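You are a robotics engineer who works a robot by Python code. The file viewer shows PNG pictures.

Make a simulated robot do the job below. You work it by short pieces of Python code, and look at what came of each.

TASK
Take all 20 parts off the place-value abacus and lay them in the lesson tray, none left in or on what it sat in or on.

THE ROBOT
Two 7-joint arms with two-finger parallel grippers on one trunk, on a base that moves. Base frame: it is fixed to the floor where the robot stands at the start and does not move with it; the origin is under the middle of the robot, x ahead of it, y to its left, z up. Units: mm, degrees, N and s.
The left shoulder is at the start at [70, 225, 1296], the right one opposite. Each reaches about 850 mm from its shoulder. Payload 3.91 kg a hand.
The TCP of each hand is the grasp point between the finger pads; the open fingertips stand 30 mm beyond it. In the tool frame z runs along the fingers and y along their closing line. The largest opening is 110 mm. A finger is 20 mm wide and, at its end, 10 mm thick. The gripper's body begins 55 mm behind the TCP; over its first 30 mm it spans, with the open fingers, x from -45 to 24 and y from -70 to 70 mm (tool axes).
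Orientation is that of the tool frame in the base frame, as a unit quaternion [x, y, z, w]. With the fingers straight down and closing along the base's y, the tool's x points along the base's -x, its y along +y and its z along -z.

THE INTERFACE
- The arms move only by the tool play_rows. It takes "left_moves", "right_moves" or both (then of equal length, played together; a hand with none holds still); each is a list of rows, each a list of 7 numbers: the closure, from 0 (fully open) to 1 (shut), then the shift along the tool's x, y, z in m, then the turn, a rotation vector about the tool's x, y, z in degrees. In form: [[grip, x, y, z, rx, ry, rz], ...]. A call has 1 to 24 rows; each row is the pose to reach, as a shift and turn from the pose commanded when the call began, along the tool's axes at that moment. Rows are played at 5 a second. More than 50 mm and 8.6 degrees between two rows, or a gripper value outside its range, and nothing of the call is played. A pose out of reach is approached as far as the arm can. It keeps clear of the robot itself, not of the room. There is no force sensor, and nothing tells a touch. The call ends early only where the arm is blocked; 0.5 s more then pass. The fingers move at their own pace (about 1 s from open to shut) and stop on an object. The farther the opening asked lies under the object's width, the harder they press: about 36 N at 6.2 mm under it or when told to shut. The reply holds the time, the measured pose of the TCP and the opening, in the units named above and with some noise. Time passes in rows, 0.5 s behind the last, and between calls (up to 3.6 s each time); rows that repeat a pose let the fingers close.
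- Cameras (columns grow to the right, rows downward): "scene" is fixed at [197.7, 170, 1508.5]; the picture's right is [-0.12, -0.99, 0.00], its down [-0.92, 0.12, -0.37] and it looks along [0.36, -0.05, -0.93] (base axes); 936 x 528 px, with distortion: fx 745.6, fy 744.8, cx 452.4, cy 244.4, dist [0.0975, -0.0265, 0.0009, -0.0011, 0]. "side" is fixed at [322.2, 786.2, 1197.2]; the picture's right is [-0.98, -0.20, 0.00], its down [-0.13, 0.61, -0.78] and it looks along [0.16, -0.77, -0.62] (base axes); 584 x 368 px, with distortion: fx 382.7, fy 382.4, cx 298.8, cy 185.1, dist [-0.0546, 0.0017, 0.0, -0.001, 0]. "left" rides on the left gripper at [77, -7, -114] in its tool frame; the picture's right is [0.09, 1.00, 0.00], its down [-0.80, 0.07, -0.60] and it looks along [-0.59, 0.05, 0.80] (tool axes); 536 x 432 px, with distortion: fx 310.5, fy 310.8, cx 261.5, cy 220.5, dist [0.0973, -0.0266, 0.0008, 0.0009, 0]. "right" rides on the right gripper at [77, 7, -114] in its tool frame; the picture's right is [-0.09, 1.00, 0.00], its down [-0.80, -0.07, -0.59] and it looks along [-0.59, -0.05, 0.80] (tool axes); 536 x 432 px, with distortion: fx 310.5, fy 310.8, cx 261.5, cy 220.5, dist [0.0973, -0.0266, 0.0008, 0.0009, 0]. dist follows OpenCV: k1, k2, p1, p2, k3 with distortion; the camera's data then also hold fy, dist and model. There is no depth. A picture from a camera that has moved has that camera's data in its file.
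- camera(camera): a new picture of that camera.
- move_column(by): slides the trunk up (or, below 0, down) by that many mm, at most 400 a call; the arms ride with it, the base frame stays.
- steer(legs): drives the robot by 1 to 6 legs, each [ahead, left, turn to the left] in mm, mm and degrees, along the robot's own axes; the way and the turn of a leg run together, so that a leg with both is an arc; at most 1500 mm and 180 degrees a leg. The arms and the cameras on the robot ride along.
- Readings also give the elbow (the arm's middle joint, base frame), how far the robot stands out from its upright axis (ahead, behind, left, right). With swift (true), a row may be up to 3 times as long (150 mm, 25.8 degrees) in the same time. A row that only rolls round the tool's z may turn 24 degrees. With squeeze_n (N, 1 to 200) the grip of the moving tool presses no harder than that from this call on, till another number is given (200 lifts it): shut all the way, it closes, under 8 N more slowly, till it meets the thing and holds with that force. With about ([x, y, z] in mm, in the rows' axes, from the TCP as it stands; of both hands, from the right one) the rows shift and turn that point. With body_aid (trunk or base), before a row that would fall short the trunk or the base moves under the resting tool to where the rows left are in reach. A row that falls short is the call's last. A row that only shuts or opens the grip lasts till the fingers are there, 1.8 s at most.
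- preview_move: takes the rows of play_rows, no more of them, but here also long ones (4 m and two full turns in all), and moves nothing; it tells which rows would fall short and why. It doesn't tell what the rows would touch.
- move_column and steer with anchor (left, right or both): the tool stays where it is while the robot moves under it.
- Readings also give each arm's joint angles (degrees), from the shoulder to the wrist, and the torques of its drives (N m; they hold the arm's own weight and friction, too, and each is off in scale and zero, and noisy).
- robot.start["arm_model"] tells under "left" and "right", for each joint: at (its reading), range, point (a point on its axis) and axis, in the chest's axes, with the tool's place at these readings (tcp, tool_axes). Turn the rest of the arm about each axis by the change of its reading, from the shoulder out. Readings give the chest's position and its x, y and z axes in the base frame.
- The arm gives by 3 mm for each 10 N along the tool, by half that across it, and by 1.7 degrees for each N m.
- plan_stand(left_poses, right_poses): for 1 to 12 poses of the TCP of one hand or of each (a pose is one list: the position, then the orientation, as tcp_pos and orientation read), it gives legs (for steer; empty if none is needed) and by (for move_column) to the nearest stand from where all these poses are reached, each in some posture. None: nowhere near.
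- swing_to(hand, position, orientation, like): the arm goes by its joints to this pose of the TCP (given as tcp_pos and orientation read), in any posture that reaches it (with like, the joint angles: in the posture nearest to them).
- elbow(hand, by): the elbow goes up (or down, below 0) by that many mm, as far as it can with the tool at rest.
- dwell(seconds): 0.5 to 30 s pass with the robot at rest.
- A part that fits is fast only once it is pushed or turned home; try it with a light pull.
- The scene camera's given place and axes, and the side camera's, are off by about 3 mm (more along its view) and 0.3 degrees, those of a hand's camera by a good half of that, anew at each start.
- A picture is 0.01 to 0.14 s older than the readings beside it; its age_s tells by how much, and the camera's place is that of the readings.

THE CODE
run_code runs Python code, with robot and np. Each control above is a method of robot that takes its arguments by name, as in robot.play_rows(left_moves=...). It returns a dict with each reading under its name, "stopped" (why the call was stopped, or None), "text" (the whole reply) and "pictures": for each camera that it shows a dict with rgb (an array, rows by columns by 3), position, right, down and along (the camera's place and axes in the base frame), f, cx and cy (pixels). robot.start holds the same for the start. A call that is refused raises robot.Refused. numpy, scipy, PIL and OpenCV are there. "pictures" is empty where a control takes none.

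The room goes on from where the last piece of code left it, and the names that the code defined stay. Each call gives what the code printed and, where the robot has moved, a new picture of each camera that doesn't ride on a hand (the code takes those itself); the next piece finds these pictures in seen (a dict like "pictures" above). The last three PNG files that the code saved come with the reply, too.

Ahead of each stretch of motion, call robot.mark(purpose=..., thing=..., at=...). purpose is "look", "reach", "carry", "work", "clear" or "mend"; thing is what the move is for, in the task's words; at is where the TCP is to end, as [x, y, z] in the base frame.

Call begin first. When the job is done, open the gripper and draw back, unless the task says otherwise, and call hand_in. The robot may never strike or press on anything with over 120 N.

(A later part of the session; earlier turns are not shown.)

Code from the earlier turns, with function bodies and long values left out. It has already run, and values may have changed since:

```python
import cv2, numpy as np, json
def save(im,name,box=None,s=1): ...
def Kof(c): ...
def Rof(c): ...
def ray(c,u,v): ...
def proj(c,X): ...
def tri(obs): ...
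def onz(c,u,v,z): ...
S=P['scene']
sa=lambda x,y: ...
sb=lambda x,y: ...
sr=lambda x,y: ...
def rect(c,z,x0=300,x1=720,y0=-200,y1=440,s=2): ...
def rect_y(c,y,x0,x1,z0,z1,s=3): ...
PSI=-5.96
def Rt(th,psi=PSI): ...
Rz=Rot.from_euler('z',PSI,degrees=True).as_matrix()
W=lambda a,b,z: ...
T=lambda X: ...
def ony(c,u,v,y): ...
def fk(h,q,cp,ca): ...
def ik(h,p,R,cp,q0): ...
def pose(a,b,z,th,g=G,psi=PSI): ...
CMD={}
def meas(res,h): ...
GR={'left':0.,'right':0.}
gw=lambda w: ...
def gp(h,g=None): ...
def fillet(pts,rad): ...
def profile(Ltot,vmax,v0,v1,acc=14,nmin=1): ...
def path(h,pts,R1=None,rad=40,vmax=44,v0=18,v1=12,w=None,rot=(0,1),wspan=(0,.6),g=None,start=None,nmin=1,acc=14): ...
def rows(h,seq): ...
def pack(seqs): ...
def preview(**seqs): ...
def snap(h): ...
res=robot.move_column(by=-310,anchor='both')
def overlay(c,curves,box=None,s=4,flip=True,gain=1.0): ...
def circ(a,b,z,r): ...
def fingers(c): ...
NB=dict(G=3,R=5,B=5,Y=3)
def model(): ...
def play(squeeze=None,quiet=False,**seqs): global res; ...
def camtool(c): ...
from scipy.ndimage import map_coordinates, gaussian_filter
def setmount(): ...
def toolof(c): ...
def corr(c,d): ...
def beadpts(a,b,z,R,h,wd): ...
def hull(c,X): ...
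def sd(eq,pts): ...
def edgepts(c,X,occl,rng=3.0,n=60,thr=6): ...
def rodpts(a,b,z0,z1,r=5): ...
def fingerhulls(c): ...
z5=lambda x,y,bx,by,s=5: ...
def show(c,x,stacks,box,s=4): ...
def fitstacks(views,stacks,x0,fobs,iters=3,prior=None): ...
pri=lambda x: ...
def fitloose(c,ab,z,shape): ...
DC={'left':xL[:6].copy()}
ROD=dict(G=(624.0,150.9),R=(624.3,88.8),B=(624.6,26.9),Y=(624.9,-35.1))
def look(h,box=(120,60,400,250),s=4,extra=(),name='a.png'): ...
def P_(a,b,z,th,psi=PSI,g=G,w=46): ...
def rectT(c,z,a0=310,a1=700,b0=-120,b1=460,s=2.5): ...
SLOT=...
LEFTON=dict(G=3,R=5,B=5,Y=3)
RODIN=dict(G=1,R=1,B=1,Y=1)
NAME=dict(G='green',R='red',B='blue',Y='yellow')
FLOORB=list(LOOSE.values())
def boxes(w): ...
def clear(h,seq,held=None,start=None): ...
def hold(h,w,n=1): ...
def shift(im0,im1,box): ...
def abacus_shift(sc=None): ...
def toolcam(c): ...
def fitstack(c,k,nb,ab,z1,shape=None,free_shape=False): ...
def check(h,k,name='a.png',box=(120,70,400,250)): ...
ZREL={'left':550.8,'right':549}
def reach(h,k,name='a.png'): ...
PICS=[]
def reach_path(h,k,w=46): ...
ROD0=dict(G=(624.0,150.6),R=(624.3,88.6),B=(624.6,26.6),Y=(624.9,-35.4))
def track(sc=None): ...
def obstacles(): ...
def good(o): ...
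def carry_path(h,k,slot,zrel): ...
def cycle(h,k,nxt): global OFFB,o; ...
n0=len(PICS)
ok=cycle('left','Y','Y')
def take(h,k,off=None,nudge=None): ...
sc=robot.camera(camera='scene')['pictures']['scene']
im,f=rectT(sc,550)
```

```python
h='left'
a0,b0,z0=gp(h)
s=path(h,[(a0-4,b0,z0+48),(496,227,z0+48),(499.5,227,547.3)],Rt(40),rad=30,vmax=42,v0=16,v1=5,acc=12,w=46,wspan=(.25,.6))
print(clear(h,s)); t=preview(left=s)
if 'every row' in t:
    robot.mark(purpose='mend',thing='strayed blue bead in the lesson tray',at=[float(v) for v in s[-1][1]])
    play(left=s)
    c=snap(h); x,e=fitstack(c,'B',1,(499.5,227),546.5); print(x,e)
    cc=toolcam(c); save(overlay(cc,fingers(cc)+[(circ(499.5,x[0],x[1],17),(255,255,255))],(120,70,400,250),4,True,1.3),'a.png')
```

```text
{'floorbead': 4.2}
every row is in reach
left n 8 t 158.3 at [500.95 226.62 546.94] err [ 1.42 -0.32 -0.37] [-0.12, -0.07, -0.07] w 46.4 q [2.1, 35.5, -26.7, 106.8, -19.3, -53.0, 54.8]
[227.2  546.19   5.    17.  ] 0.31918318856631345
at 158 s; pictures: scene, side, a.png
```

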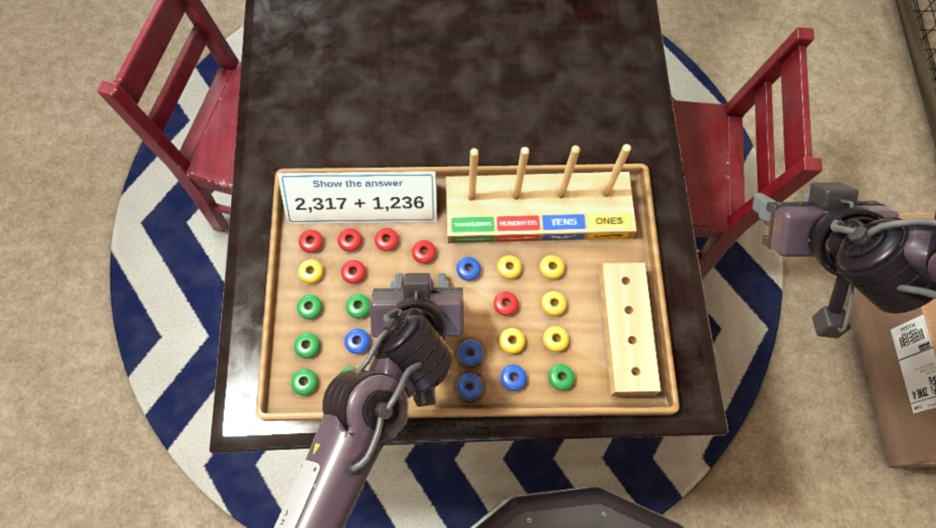

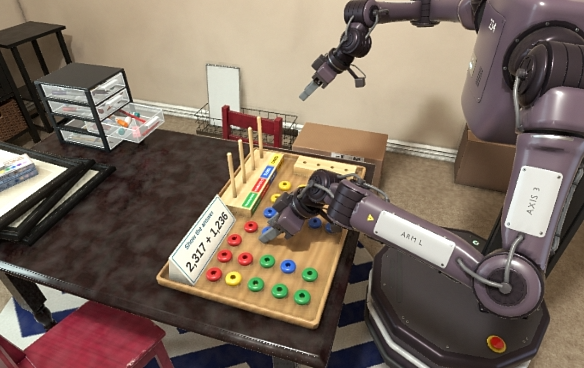

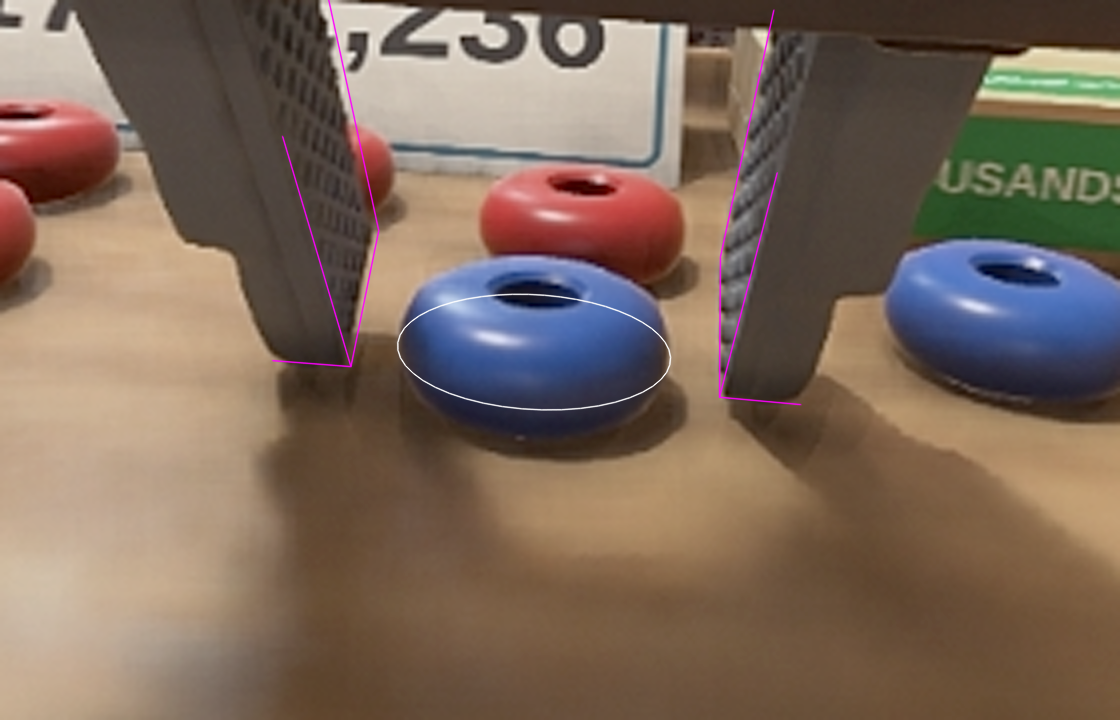

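```python
play(squeeze=12,left=hold(h,0))
if 32.5<res['left_gripper_width']<36:
    FLOORB.remove((500,227)); a0,b0,z0=gp(h)
    s=path(h,[(a0,b0,z0+30),(462,165,z0+30),(462,165,548.3)],Rt(40),rad=22,vmax=32,v0=12,v1=5,acc=10)
    print(clear(h,s,34)); t=preview(left=s)
    if 'every row' in t:
        robot.mark(purpose='mend',thing='strayed blue bead in the lesson tray',at=[float(v) for v in s[-1][1]])
        play(left=s); c0=snap(h)
        robot.mark(purpose='clear',thing='blue bead in the lesson tray',at=[float(v) for v in s[-1][1]])
        play(left=hold(h,42)); c1=snap(h); FLOORB.append((462,165))
        save(np.hstack([overlay(v,[],(100,60,436,240),2.5,True,1.3) for v in(c0,c1)]),'b.png')
```

```text
left n 1 t 159.9 at [500.92 226.41 546.96] err [ 1.54 -0.51 -0.27] [-0.1, 0.29, -0.17] w 34.6 q [2.1, 35.2, -26.3, 106.7, -20.0, -53.3, 55.0]
{'floorbead': 10.5}
every row is in reach
left n 7 t 161.8 at [463.08 164.21 546.46] err [ 1.2  -0.77 -1.77] [-0.03, 0.3, -0.03] w 34.6 q [4.2, 37.8, -42.0, 113.1, -4.5, -59.9, 54.0]
left n 1 t 162.3 at [463.34 165.53 547.06] err [ 1.27  0.54 -1.27] [-0.01, -0.17, -0.02] w 42.3 q [4.6, 38.5, -43.1, 113.1, -3.0, -59.4, 53.8]
at 162 s; pictures: scene, side, b.png
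```

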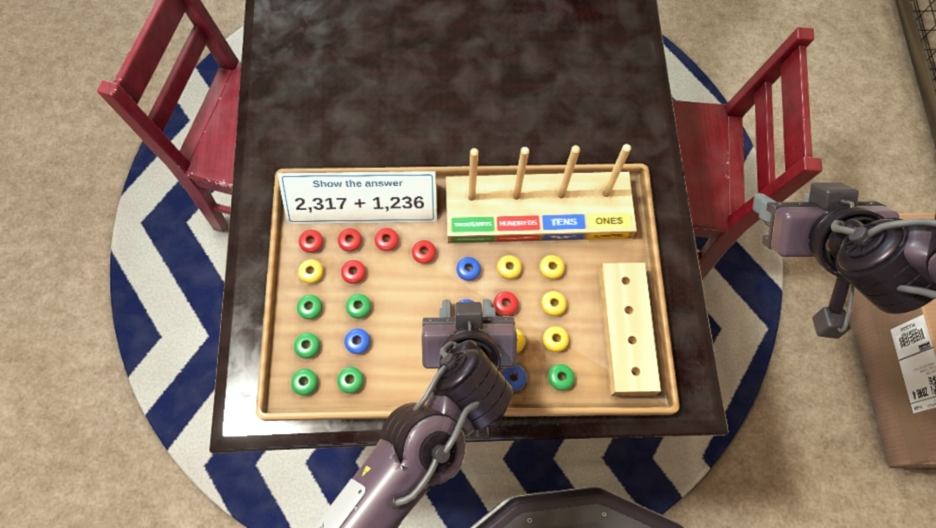

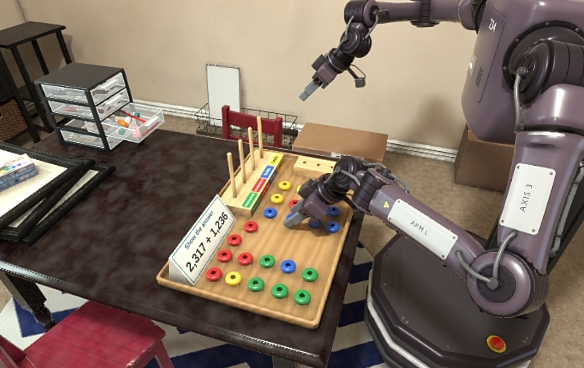

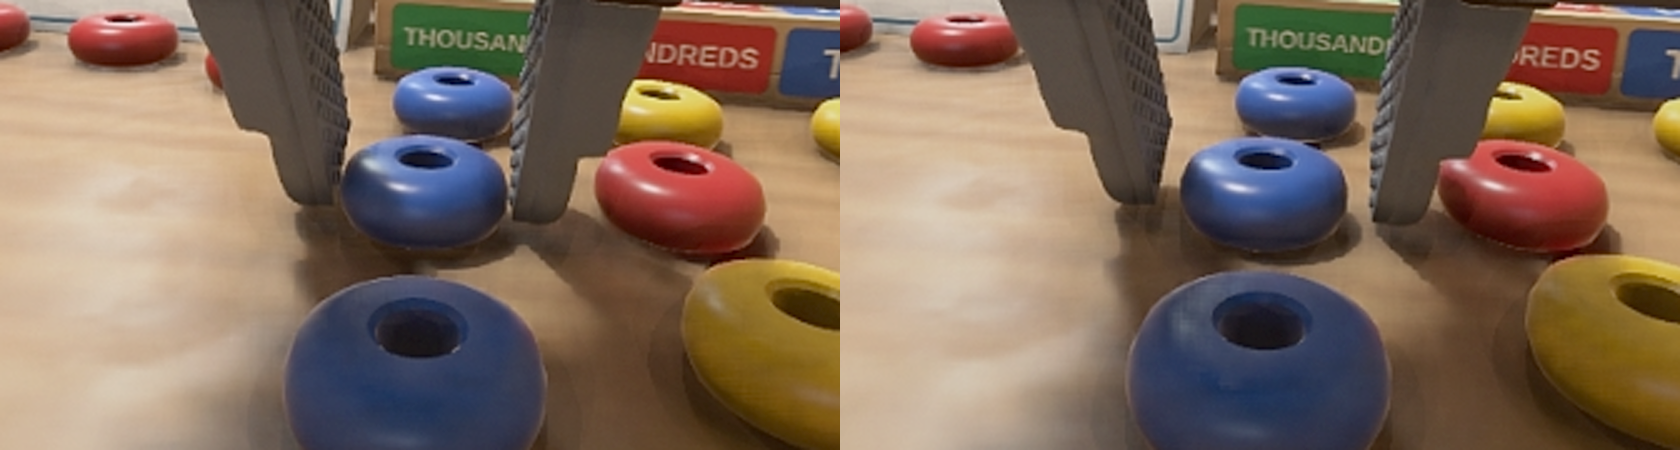

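```python
GRD=np.array([0,0,25.]); TH1=80; ZG=680
RN=dict(G='thousands',R='hundreds',B='tens',Y='ones')
a0,b0,z0=gp(h,GRD); a,b=ROD['G']
s=path(h,[(a0,b0,z0+60),(560,b,ZG),(a,b,ZG)],Rt(TH1),rad=[40,40],vmax=42,v0=16,v1=5,acc=12,w=26,wspan=(.25,.7),rot=(.15,.85),g=GRD)
print(len(s),clear(h,s)); t=preview(left=s)
def rodcheck(h,k,name='a.png'):
    c=snap(h); cc=toolcam(c); a,b=ROD[k]; im=gaussian_filter(c['rgb'].astype(float),(.7,.7,0)); bs=[]
    db=np.arange(-14,14.01,.1)
    R=CMD[h][1]; ey=R[:,1]
    for z in np.arange(612,655,3):
        p=proj(cc,np.array([W(a,b,z)+ey*d for d in db])); v=np.stack([map_coordinates(im[...,j],[p[:,1],p[:,0]],order=1) for j in range(3)],1)
        g=np.linalg.norm(np.gradient(v,axis=0),axis=1); sc_=[min(g[i],g[i+100])+.3*(g[i]+g[i+100]) for i in range(len(db)-100)]
        bs.append(db[int(np.argmax(sc_))+50])
    off=float(np.median(bs))+float((W(a,b,ZG)-(CMD[h][0]+R@GRD))@ey); print('rod offset',round(off,2),np.std(bs).round(2))
    cv=[(np.array([W(a,b,z)+ey*(np.median(bs)+sg*5) for z in(569.3,620,700)]),(255,255,255)) for sg in(-1,1)]+[(circ(a,b,569.3,5),(0,255,255))]
    save(overlay(cc,fingers(cc)+cv,(100,0,436,250),3.6,True,1.3),name); return off,c
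if 'every row' in t:
    robot.mark(purpose='reach',thing='thousands rod of the abacus',at=[float(v) for v in s[-1][1]])
    play(left=s); off,c=rodcheck(h,'G')
```

```text
10 {'floorbead': 4.0, 'rodG': 8.0}
every row is in reach
left n 10 t 164.7 at [620.33 154.86 673.75] err [-0.77 -0.71 -0.24] [-0.03, -0.17, -0.06] w 26.3 q [30.4, 34.9, -69.1, 95.9, 39.8, -32.8, 40.8]
rod offset 0.1 0.42
at 165 s; pictures: scene, side, a.png
```

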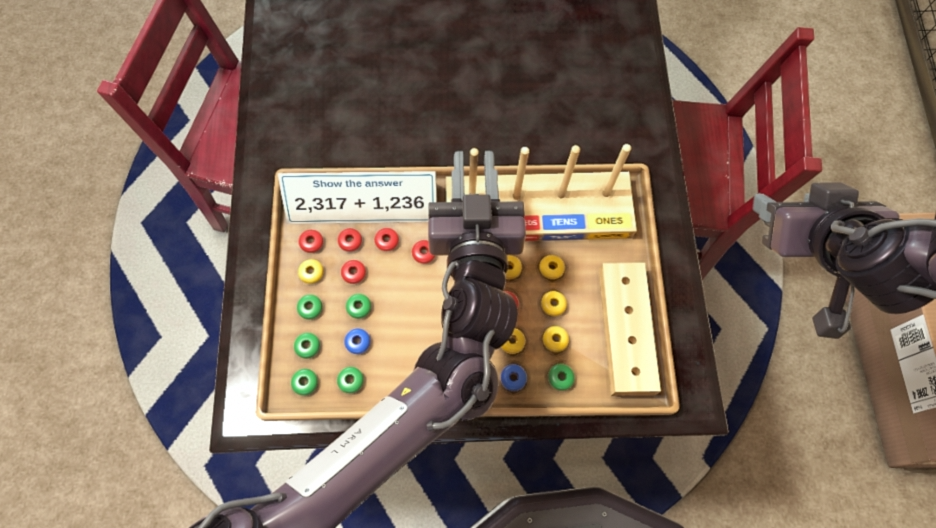

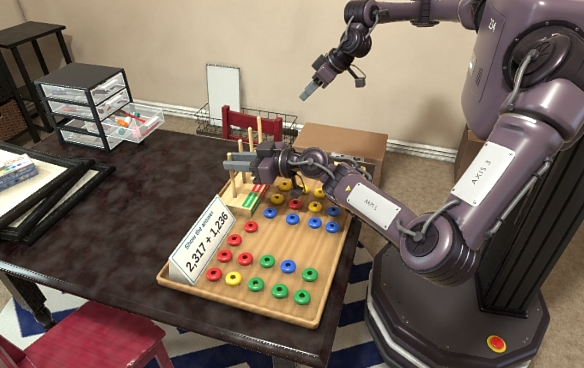

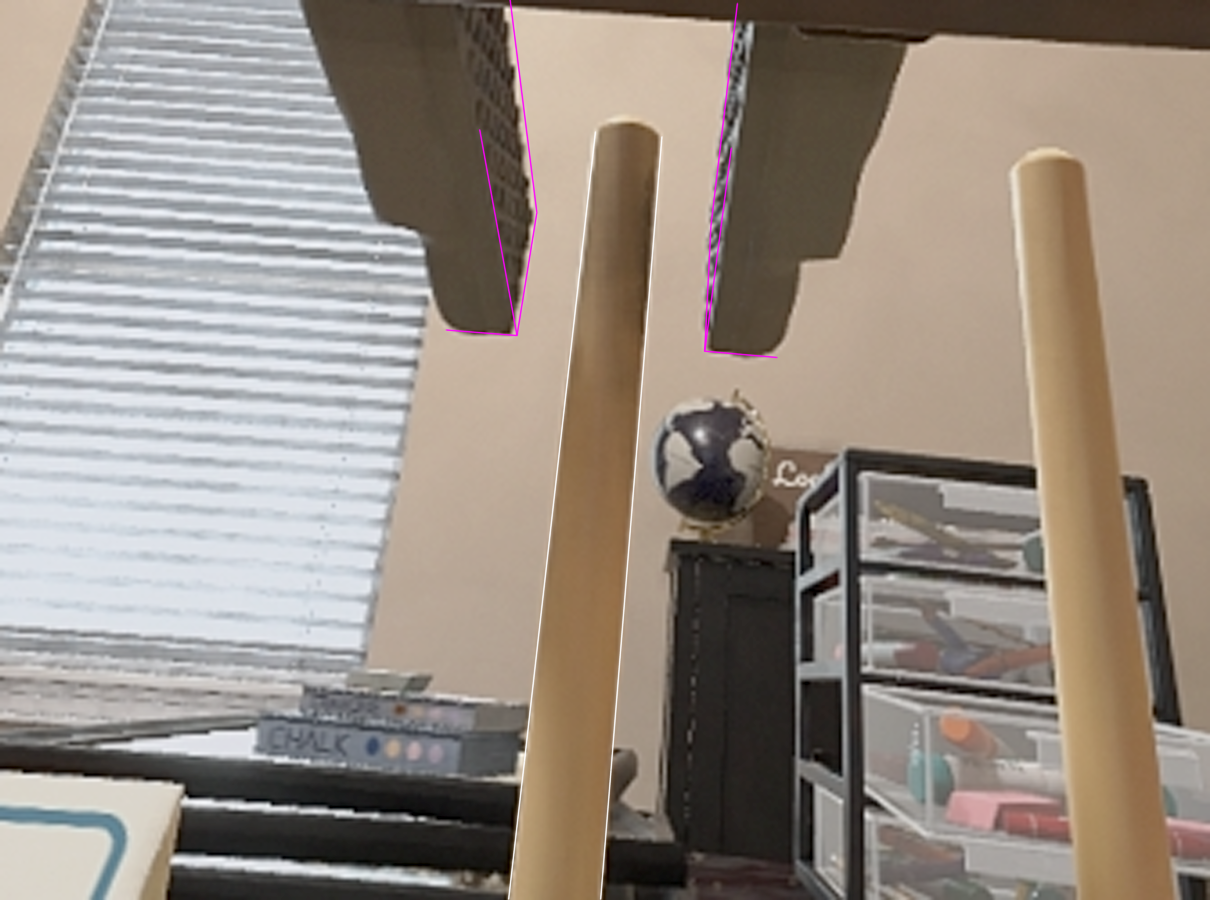

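```python
sc0=robot.camera(camera='scene')['pictures']['scene']; sd0=robot.camera(camera='side')['pictures']['side']
play(squeeze=20,left=hold(h,0)); c0=snap(h); tq0=np.array(res['left_joint torques'])
if 7<res['left_gripper_width']<12:
    a0,b0,z0=gp(h,GRD)
    s=path(h,[(a0,b0,z0+8)],vmax=4,v0=4,v1=4,g=GRD)
    robot.mark(purpose='work',thing='pull the thousands rod out of the abacus',at=[float(v) for v in s[-1][1]])
    play(left=s); c1=snap(h); print(np.array(res['left_joint torques'])-tq0)
    sc1=robot.camera(camera='scene')['pictures']['scene']; sd1=robot.camera(camera='side')['pictures']['side']
    save(np.hstack([overlay(v,[],(100,0,436,250),2.5,True,1.3) for v in(c0,c1)]),'a.png')
    save(np.hstack([overlay(v,[],(205,105,300,225),7,False) for v in(sd0,sd1)]),'b.png')
    print('base corner',shift(sd0['rgb'],sd1['rgb'],(222,195,256,218)),'red rod top',shift(sc0['rgb'],sc1['rgb'],(514,140,536,165)))
```

```text
left n 1 t 166.2 at [622.26 156.42 673.71] err [ 1.18  0.9  -0.24] [0.11, -0.08, -0.24] w 8.6 q [30.4, 34.8, -69.0, 95.8, 39.7, -32.9, 40.7]
left n 2 t 167.1 at [621.3  156.65 681.2 ] err [ 0.26  1.01 -0.64] [0.44, 0.18, -0.1] w 8.9 q [30.7, 35.3, -68.4, 97.0, 38.9, -34.0, 40.3]
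[ 1.57 -0.2   0.86  0.85  0.37  0.38  0.23]
base corner (array([-1.  , -1.04], dtype=float32), 0.956) red rod top (array([-0.17, -2.47], dtype=float32), 0.984)
at 167 s; pictures: scene, side, a.png, b.png
```

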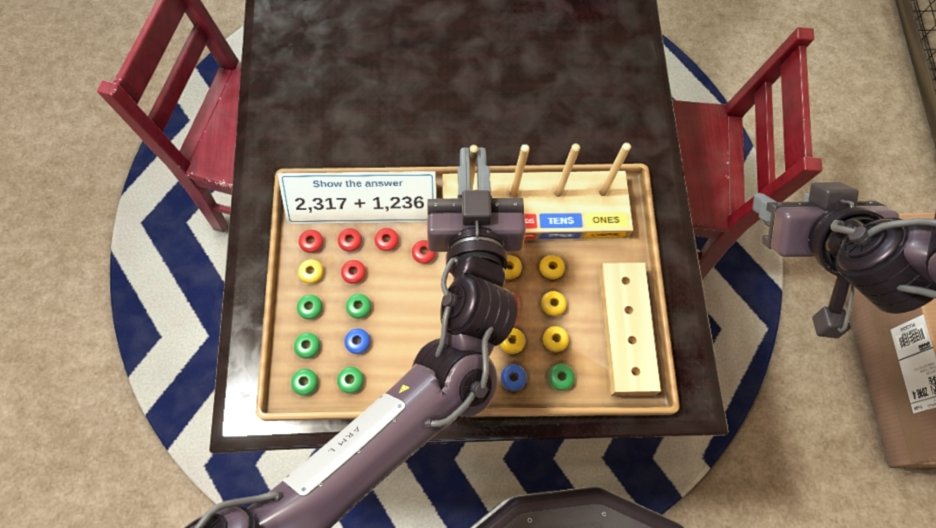

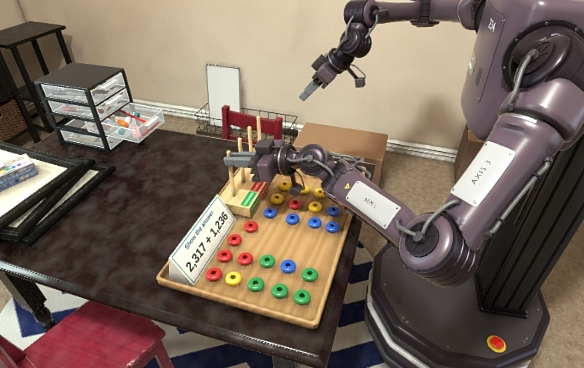

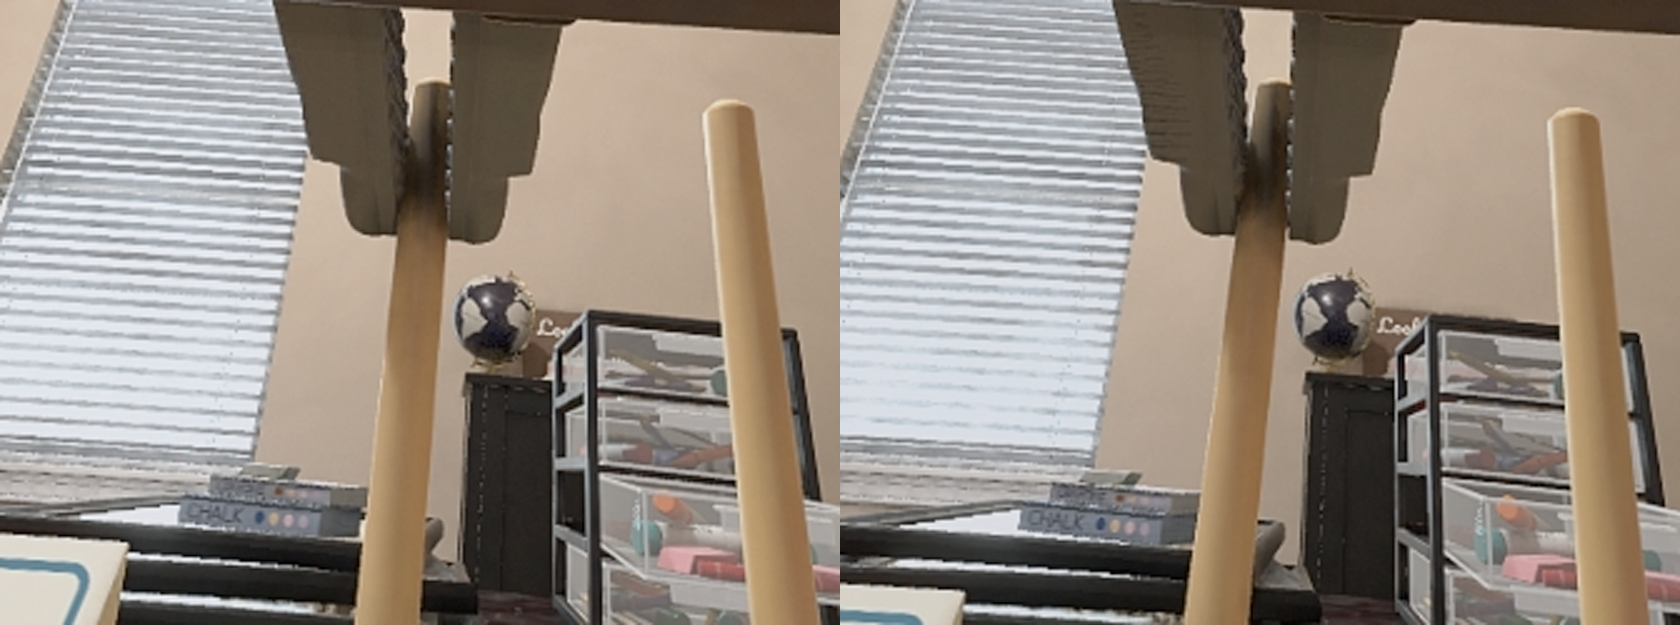

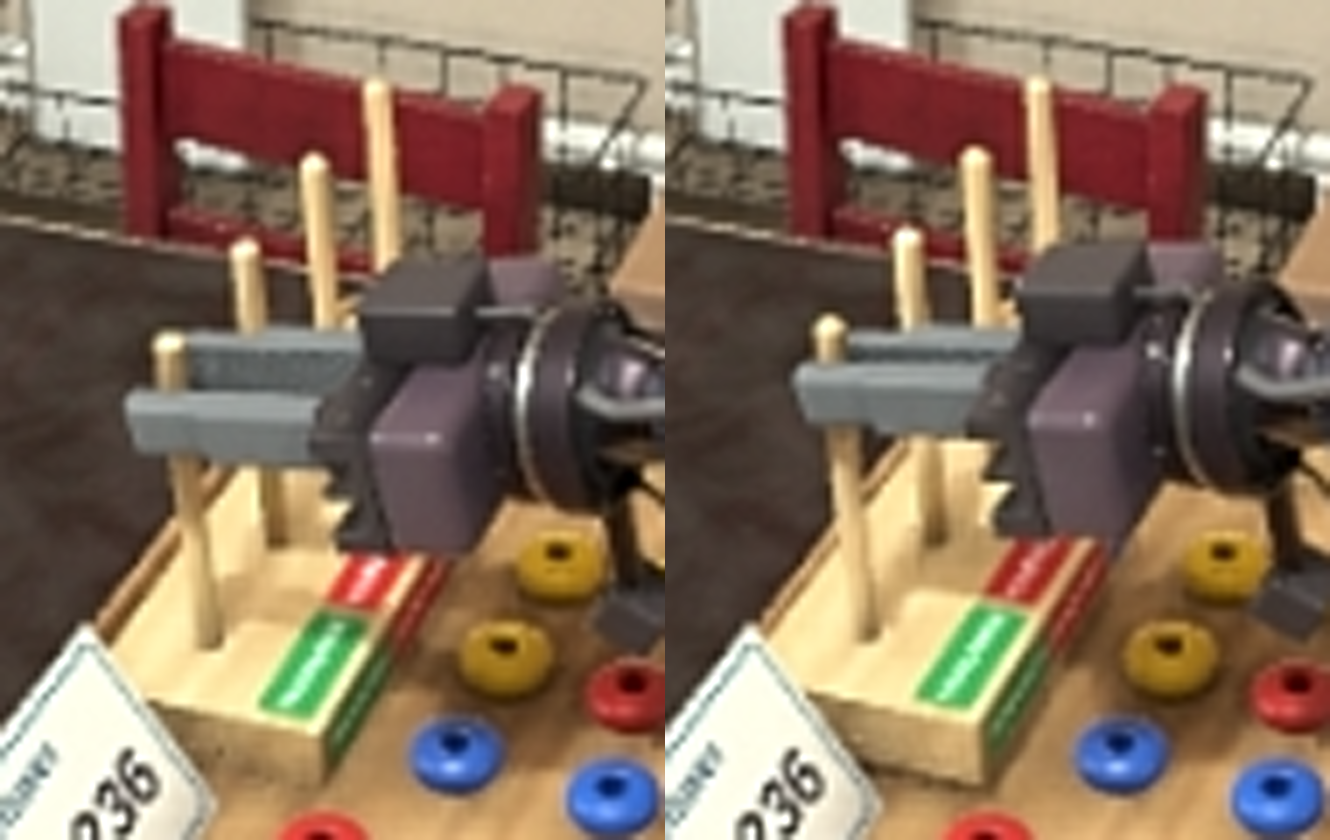

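```python
a0,b0,z0=gp(h,GRD)
s=path(h,[(a0,b0,ZG-.3)],vmax=4.2,v0=4.2,v1=4.2,g=GRD)
robot.mark(purpose='mend',thing='set the abacus base back down',at=[float(v) for v in s[-1][1]])
play(left=s+[(gw(26),)+s[-1][1:]])
sc=robot.camera(camera='scene')['pictures']['scene']
for box in((545,210,590,242),(590,208,643,242),(514,140,536,165),(562,138,586,165),(612,136,640,165)): print(shift(sc0['rgb'],sc['rgb'],box))
off,c=rodcheck(h,'G')
```

```text
left n 3 t 168.4 at [620.24 157.3  673.59] err [-0.83  1.8  -0.04] [-0.29, -0.02, -0.12] w 25.9 q [30.1, 34.8, -68.6, 95.9, 39.6, -32.7, 40.8]
(array([-1.69, -0.22], dtype=float32), 0.982)
(array([-1.7 , -0.41], dtype=float32), 0.96)
(array([-1.83, -0.1 ], dtype=float32), 0.996)
(array([-1.86, -0.14], dtype=float32), 0.995)
(array([-1.89, -0.34], dtype=float32), 0.994)
rod offset 2.2 0.13
at 168 s; pictures: scene, side, a.png
```

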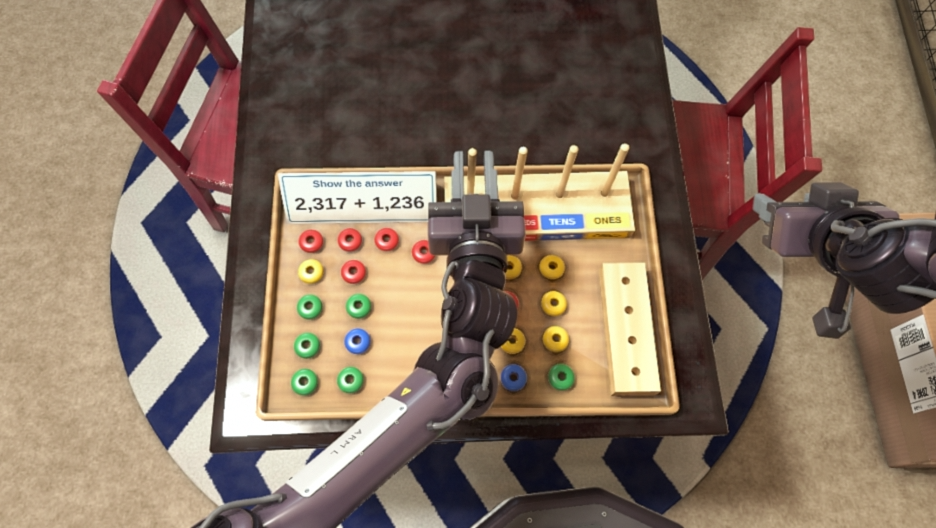

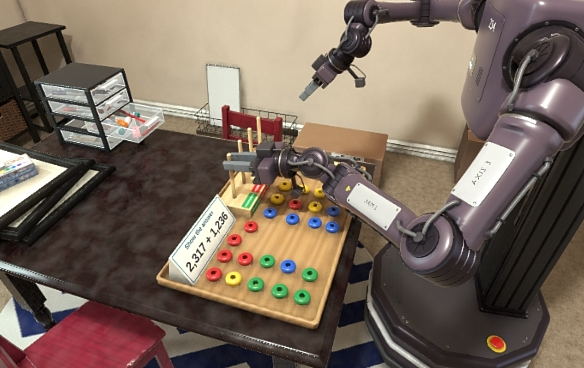

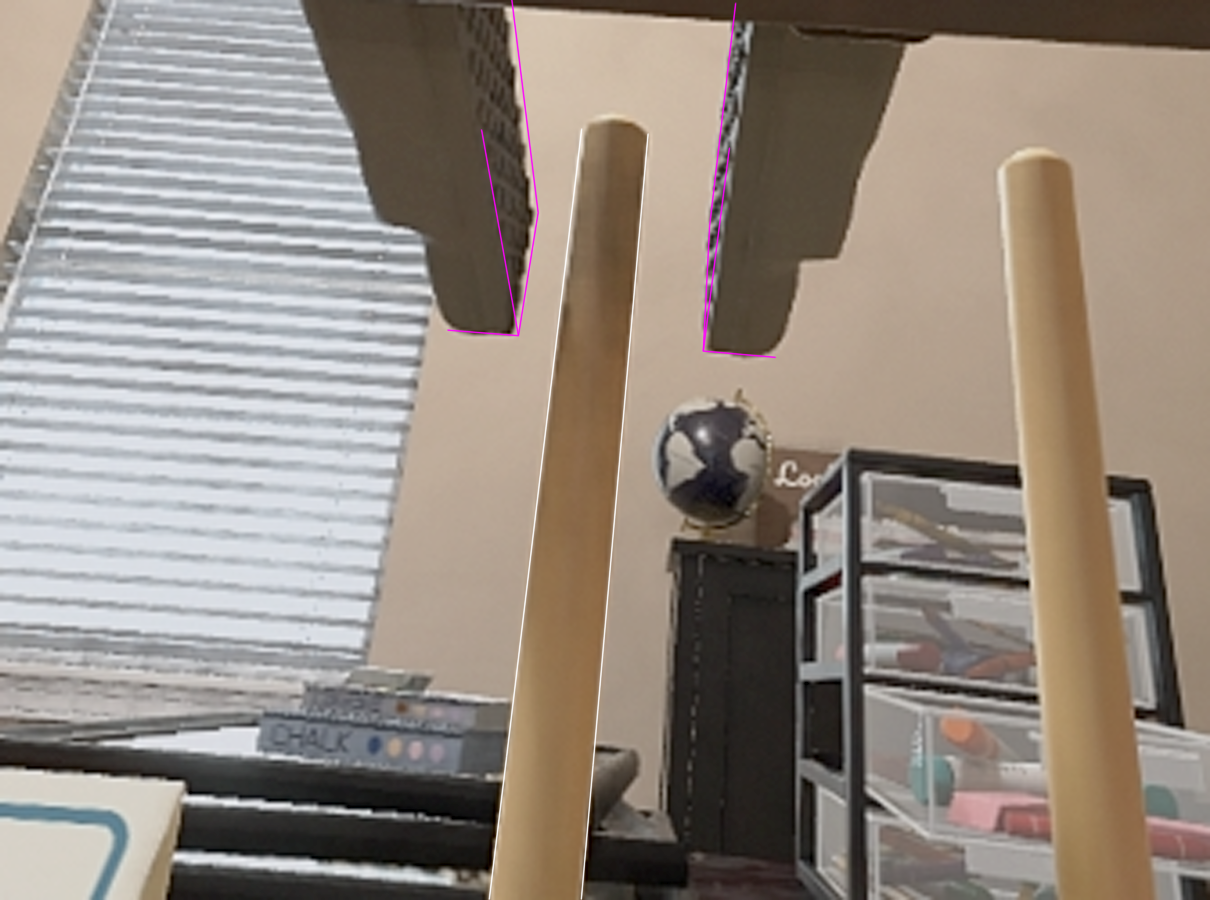

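```python
print('base corners',[T(onz(S,*sa(x,y)[1:],570.5))[:2] for x,y in[(83,452),(838,441),(811,207),(80,217)]])
ROD0={k:tuple(v) for k,v in ROD0.items()}
ROD.update(G=(621.2,157.9),R=(622.3,95.9),B=(623.4,33.9),Y=(624.6,-28.1))
GC=np.array([10,0,30.]); ZBT=569.3
def boxpts(w,step=9):
    o=[]
    for b in boxes(w):
        ax=[np.linspace(b[2*i],b[2*i+1],max(2,int((b[2*i+1]-b[2*i])/step)+1)) for i in range(3)]
        X=np.stack(np.meshgrid(*ax,indexing='ij'),-1).reshape(-1,3)
        o.append(X[np.any((X==b[0::2])|(X==b[1::2]),axis=1)])
    return np.concatenate(o)
def handgap(A,B_):
    X=boxpts(110*(1-A[0]))@A[2].T+A[1]; Y=(X-B_[1])@B_[2]; B=boxes(110*(1-B_[0]))
    return float(np.linalg.norm(np.maximum(np.maximum(B[None,:,0::2]-Y[:,None],Y[:,None]-B[None,:,1::2]),0),axis=2).min())
def holdpose(k,th,yaw,dz=0,back=8,w=26):
    a,b=ROD[k]; y=np.radians(yaw)
    return P_(a-1-back*np.cos(y),b-back*np.sin(y),ZBT+dz,th,PSI+yaw,GC,w)
def pullpose(k,yaw,dz=0,w=26): return P_(*ROD[k],ZG+dz,TH1,PSI+yaw,GRD,w)
for th in(45,55):
  for yaw in(60,75,90):
    for k in('Y','G'):
        Hh=holdpose(k,th,yaw); sv=dict(RODIN)
        for kk in 'YBRG':
            if kk==k: break
            RODIN[kk]=0
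        cl_=clear('right',[Hh],start=Hh); RODIN.update(sv)
        t=robot.preview_move(**pack({'right':[holdpose('Y',th,yaw,40,70),holdpose(k,th,yaw,30,8),holdpose(k,th,yaw,-8)]}))['text'] if k=='Y' else ''
        print(th,yaw,k,cl_,[round(handgap(pullpose(k,ly),Hh)) for ly in(0,-15,-25)],t)
```

```text
base corners [array([566.75, 184.64]), array([565.64, -71.38]), array([654.41, -71.76]), array([656.1 , 183.98])]
45 60 Y {'rodY': 7.1, 'base': 1.1} [0, 0, 2] every row is in reach
45 60 G {'base': 1.0, 'rodG': 7.1} [0, 0, 2] 
45 75 Y {'rodY': 7.0, 'base': 0.8} [0, 3, 6] every row is in reach
45 75 G {'base': 1.0, 'rodG': 7.0} [0, 3, 6] 
45 90 Y {'rodY': 7.0, 'base': 1.6} [3, 8, 9] every row is in reach
45 90 G {'base': 1.6, 'rodG': 7.0} [3, 8, 9] 
55 60 Y {'rodY': 7.1, 'base': 1.1} [0, 2, 11] every row is in reach
55 60 G {'base': 1.0, 'rodG': 7.1} [0, 2, 11] 
55 75 Y {'rodY': 7.0, 'base': 0.8} [2, 18, 24] every row is in reach
55 75 G {'base': 1.0, 'rodG': 7.0} [2, 18, 24] 
55 90 Y {'rodY': 7.0, 'base': 1.6} [18, 26, 27] every row is in reach
55 90 G {'base': 1.6, 'rodG': 7.0} [18, 26, 27]
at 168 s; pictures: scene, side
```

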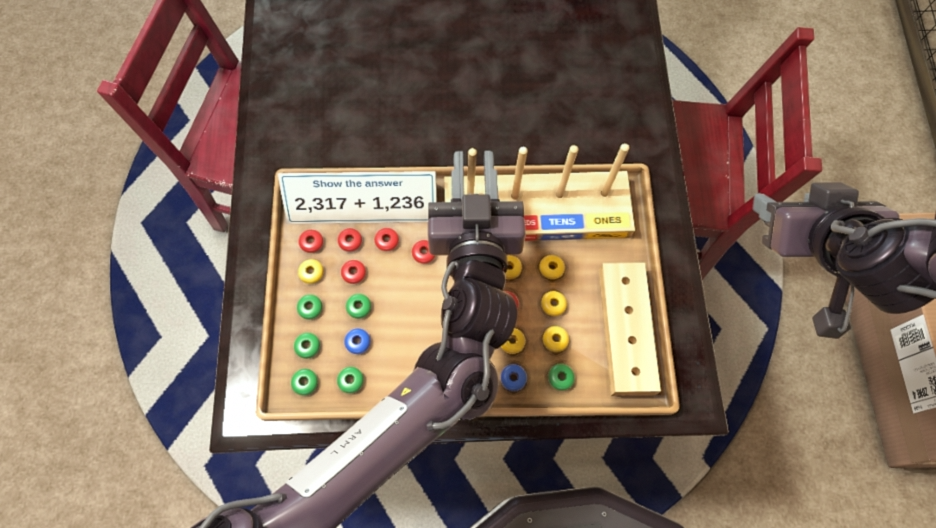

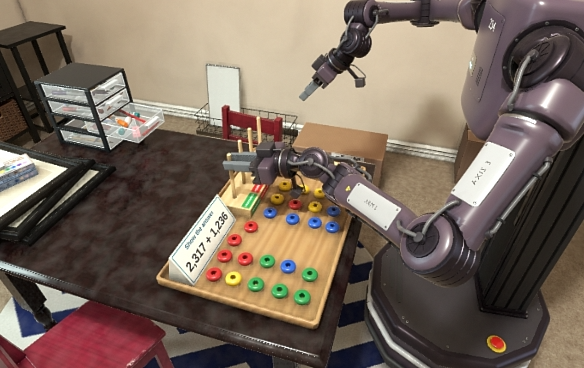

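```python
THR=53; YAWR=84; YAWL=-20; BACK=9; PRESS=3.5
def holdpt(k,back=BACK):
    a,b=ROD[k]; y=np.radians(YAWR); return np.array([a-1-back*np.cos(y),b-back*np.sin(y)])
def pre_rod(k,d):
    y=np.radians(YAWL); return np.array(ROD[k])-d*np.array([np.cos(y),np.sin(y)])
RH=Rt(THR,PSI+YAWR); RP=Rt(TH1,PSI+YAWL)
hp=holdpt('Y'); hq=holdpt('Y',75)
sR=path('right',[(*hq,625),(*hp,590),(*hp,ZBT-PRESS)],RH,rad=[50,14],vmax=40,v0=16,v1=4,acc=7,w=26,wspan=(0,.5),rot=(0,.72),g=GC)
a0,b0,z0=gp('left',GRD)
sL=path('left',[(a0-48,b0,z0),(*pre_rod('Y',52),ZG),(*ROD['Y'],ZG)],RP,rad=[28,34],vmax=40,v0=14,v1=5,acc=10,rot=(.15,.8),g=GRD,nmin=len(sR))
print(len(sL),len(sR),clear('left',sL),clear('right',sR))
print([round(handgap(x,y)) for x,y in zip(sL,sR+[sR[-1]]*9)])
preview(left=sL,right=sR)
for k,lane in zip('YBRG',(276,251,226,201)):
    Hh=(gw(26),W(*holdpt(k),ZBT-PRESS)-RH@GC,RH)
    Hu=(gw(26),W(*holdpt(k),ZBT+15)-RH@GC,RH)
    L_=[P_(570,150,680,80,PSI,GRD),P_(*pre_rod(k,50),ZG,TH1,PSI+YAWL,GRD),pullpose(k,YAWL),pullpose(k,YAWL,60),P_(560,ROD[k][1]+60,745,70,PSI-10,GRD),P_(520,lane,690,25,PSI,GRD),P_(502,lane,600,-10,PSI,GRD),P_(502,lane,547,-10,PSI,GRD)]
    print(k,round(handgap(pullpose(k,YAWL),Hh)),robot.preview_move(**pack({'left':L_,'right':[holdpose('Y',THR,YAWR,40,70),Hu,Hh]}))['text'])
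```

```text
19 19 {'rodG': 5.7, 'rodY': 8.0} {'rodY': 7.0, 'base': 0.0}
[222, 220, 217, 207, 193, 178, 164, 152, 141, 121, 99, 80, 64, 50, 36, 27, 25, 24, 24]
every row is in reach
Y 24 every row is in reach
B 24 every row is in reach
R 24 every row is in reach
G 24 every row is in reach
at 168 s; pictures: scene, side
```

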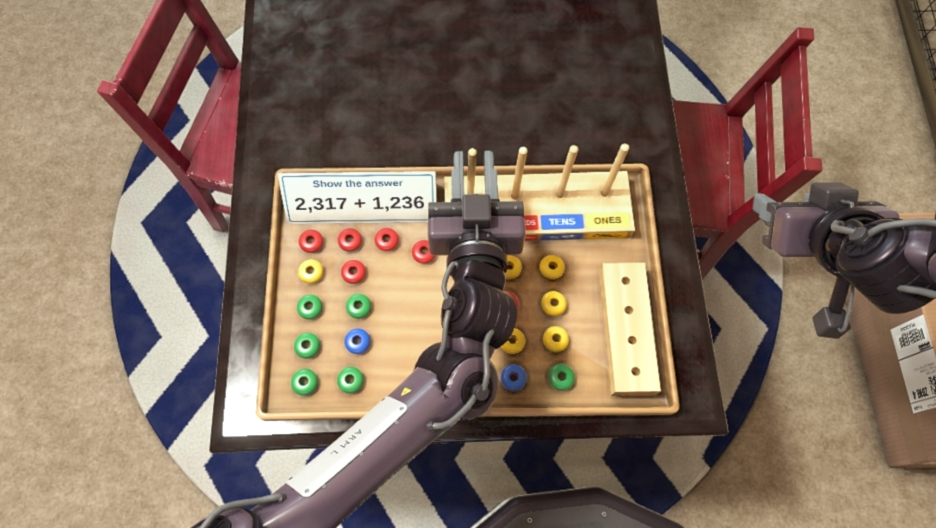

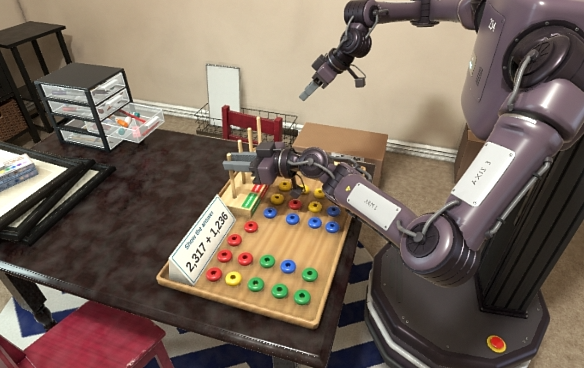

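```python
robot.mark(purpose='reach',thing='ones rod, and the abacus base to hold it down',at=[float(v) for v in sL[-1][1]])
play(left=sL,right=sR)
print(res['right_joint torques'],res['left_joint torques'])
p,R=meas(res,'right'); print('right contact',T(p+R@GC))
off,c=rodcheck('left','Y')
DC['right']=np.array([0,1.,0,0,0,0])
cr_=snap('right'); cc=toolcam(cr_); save(overlay(cc,fingers(cc)+[(circ(*ROD['Y'],ZBT,5),(0,255,255))],(100,40,436,260),3.6,True,1.3),'b.png')
```

```text
left n 19 t 172.5 at [624.98 -27.57 674.85] err [0.46 0.68 0.86] [-0.11, -0.15, -0.37] w 25.9 q [36.4, 19.5, -73.8, 87.1, 27.0, -26.1, 41.2]
right n 19 t 172.5 at [623.23 -37.12 574.52] err [0.53 0.41 2.86] [0.85, -0.23, -0.13] w 26.2 q [62.8, 32.4, -81.1, 54.3, -44.1, 31.4, 34.2]
[14.61, -0.45, 3.98, 0.61, -0.16, -0.52, 0.06] [9.95, -1.72, 7.32, 7.78, 1.04, 0.58, 0.07]
right contact [623.34 -36.26 568.94]
rod offset -0.6 3.25
at 173 s; pictures: scene, side, a.png, b.png
```

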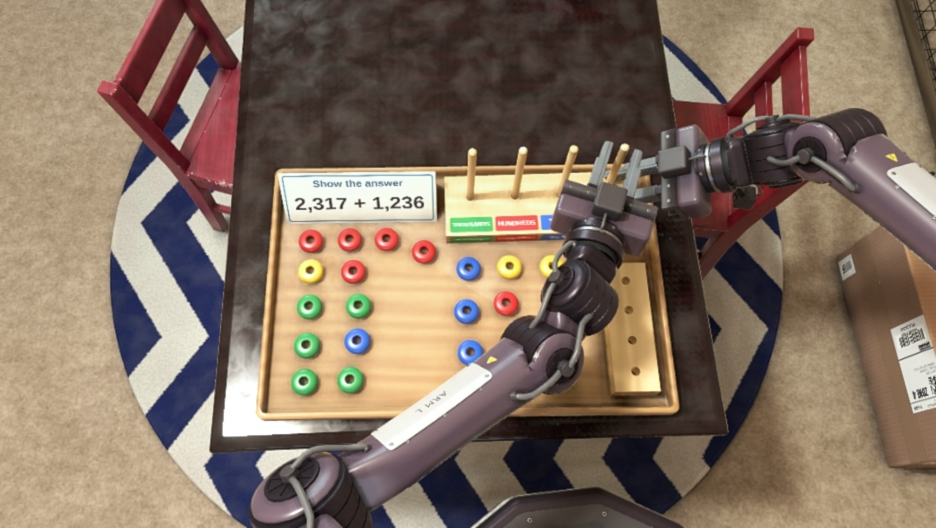

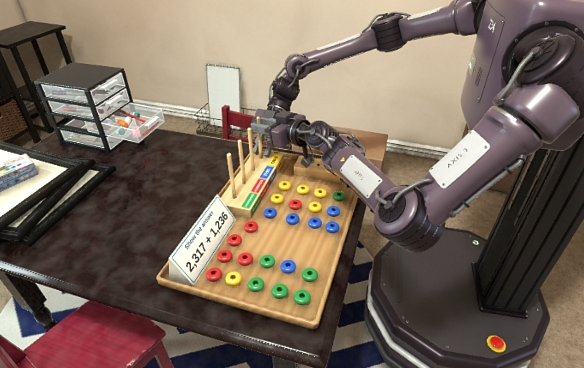

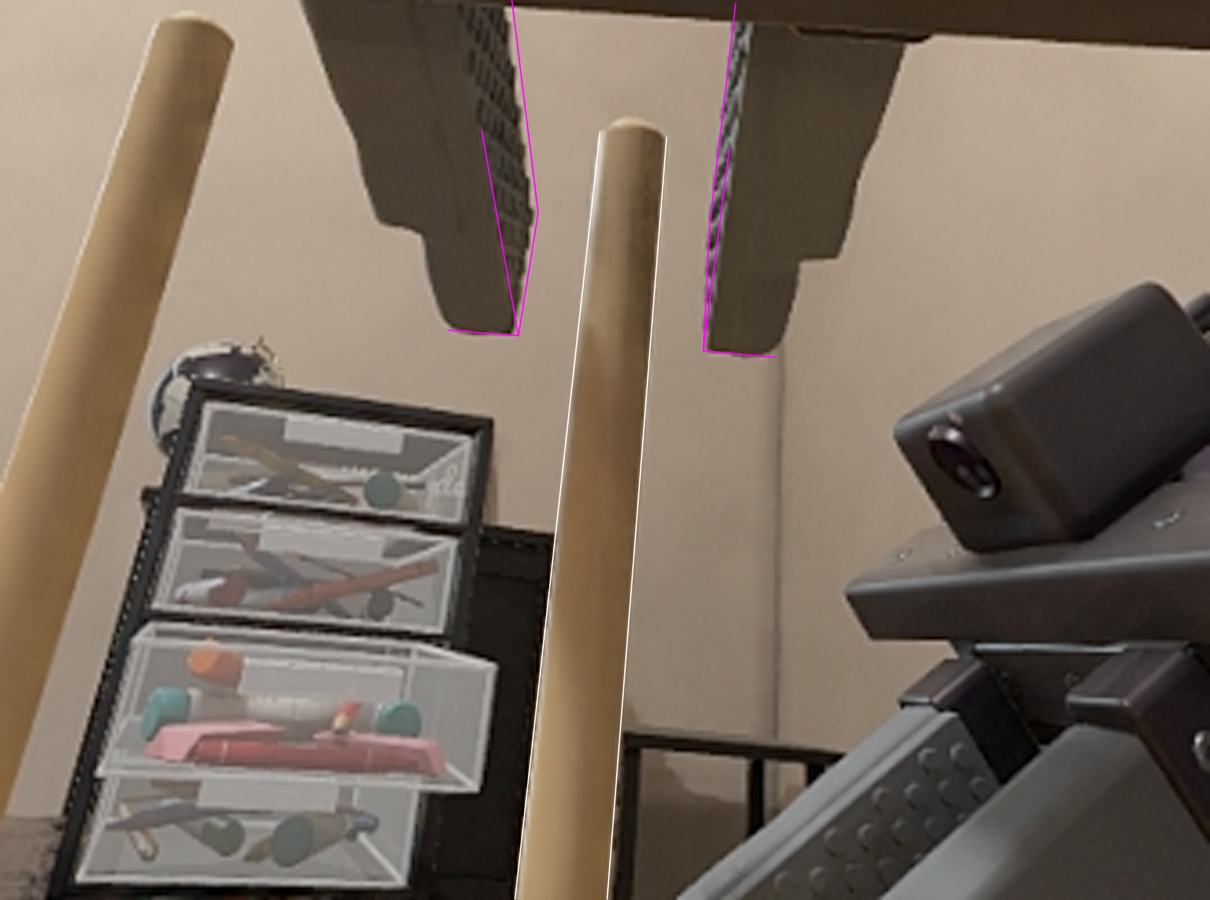

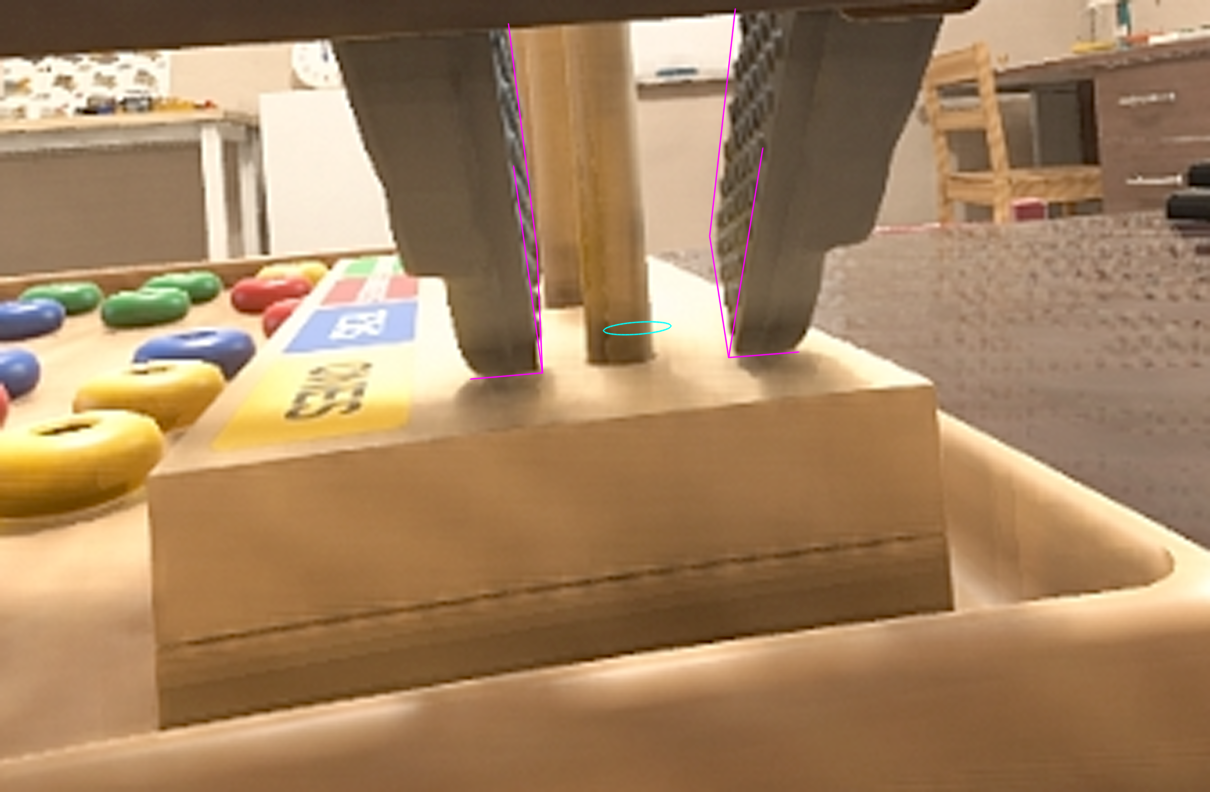

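```python
h='left'
play(squeeze=35,left=hold(h,0)); tq0=np.array(res['left_joint torques']); tr0=np.array(res['right_joint torques'])
if 6<res['left_gripper_width']<12:
    a0,b0,z0=gp(h,GRD)
    s=path(h,[(a0,b0,z0+14)],vmax=4,v0=3,v1=4,g=GRD)
    robot.mark(purpose='work',thing='pull the ones rod out of the abacus',at=[float(v) for v in s[-1][1]])
    play(left=s); print(np.array(res['left_joint torques'])-tq0,np.array(res['right_joint torques'])-tr0)
    p,R=meas(res,'right'); print('right contact',T(p+R@GC))
    c1=snap(h); c2=snap('right')
    save(overlay(c1,[],(100,0,436,250),2.5,True,1.3),'a.png')
    save(np.hstack([overlay(v,[],(100,40,436,260),2.6,True,1.3) for v in(cr_,c2)]),'b.png')
```

```text
left n 1 t 173.3 at [624.33 -29.81 674.24] err [-0.2  -1.6   0.26] [-0.02, -0.16, -0.3] w 8.3 q [36.4, 19.6, -73.9, 87.2, 27.0, -26.1, 41.1]
left n 4 t 174.4 at [625.92 -27.73 688.64] err [1.39 0.47 0.66] [-0.24, -0.06, -0.18] w 8.5 q [36.7, 20.3, -72.7, 89.4, 25.9, -27.7, 41.0]
[ 0.33  0.28 -0.34 -0.4   0.05  0.09 -0.06] [ 0.41 -0.3   0.    0.06  0.02  0.13  0.01]
right contact [623.56 -36.36 568.99]
at 174 s; pictures: scene, side, a.png, b.png
```

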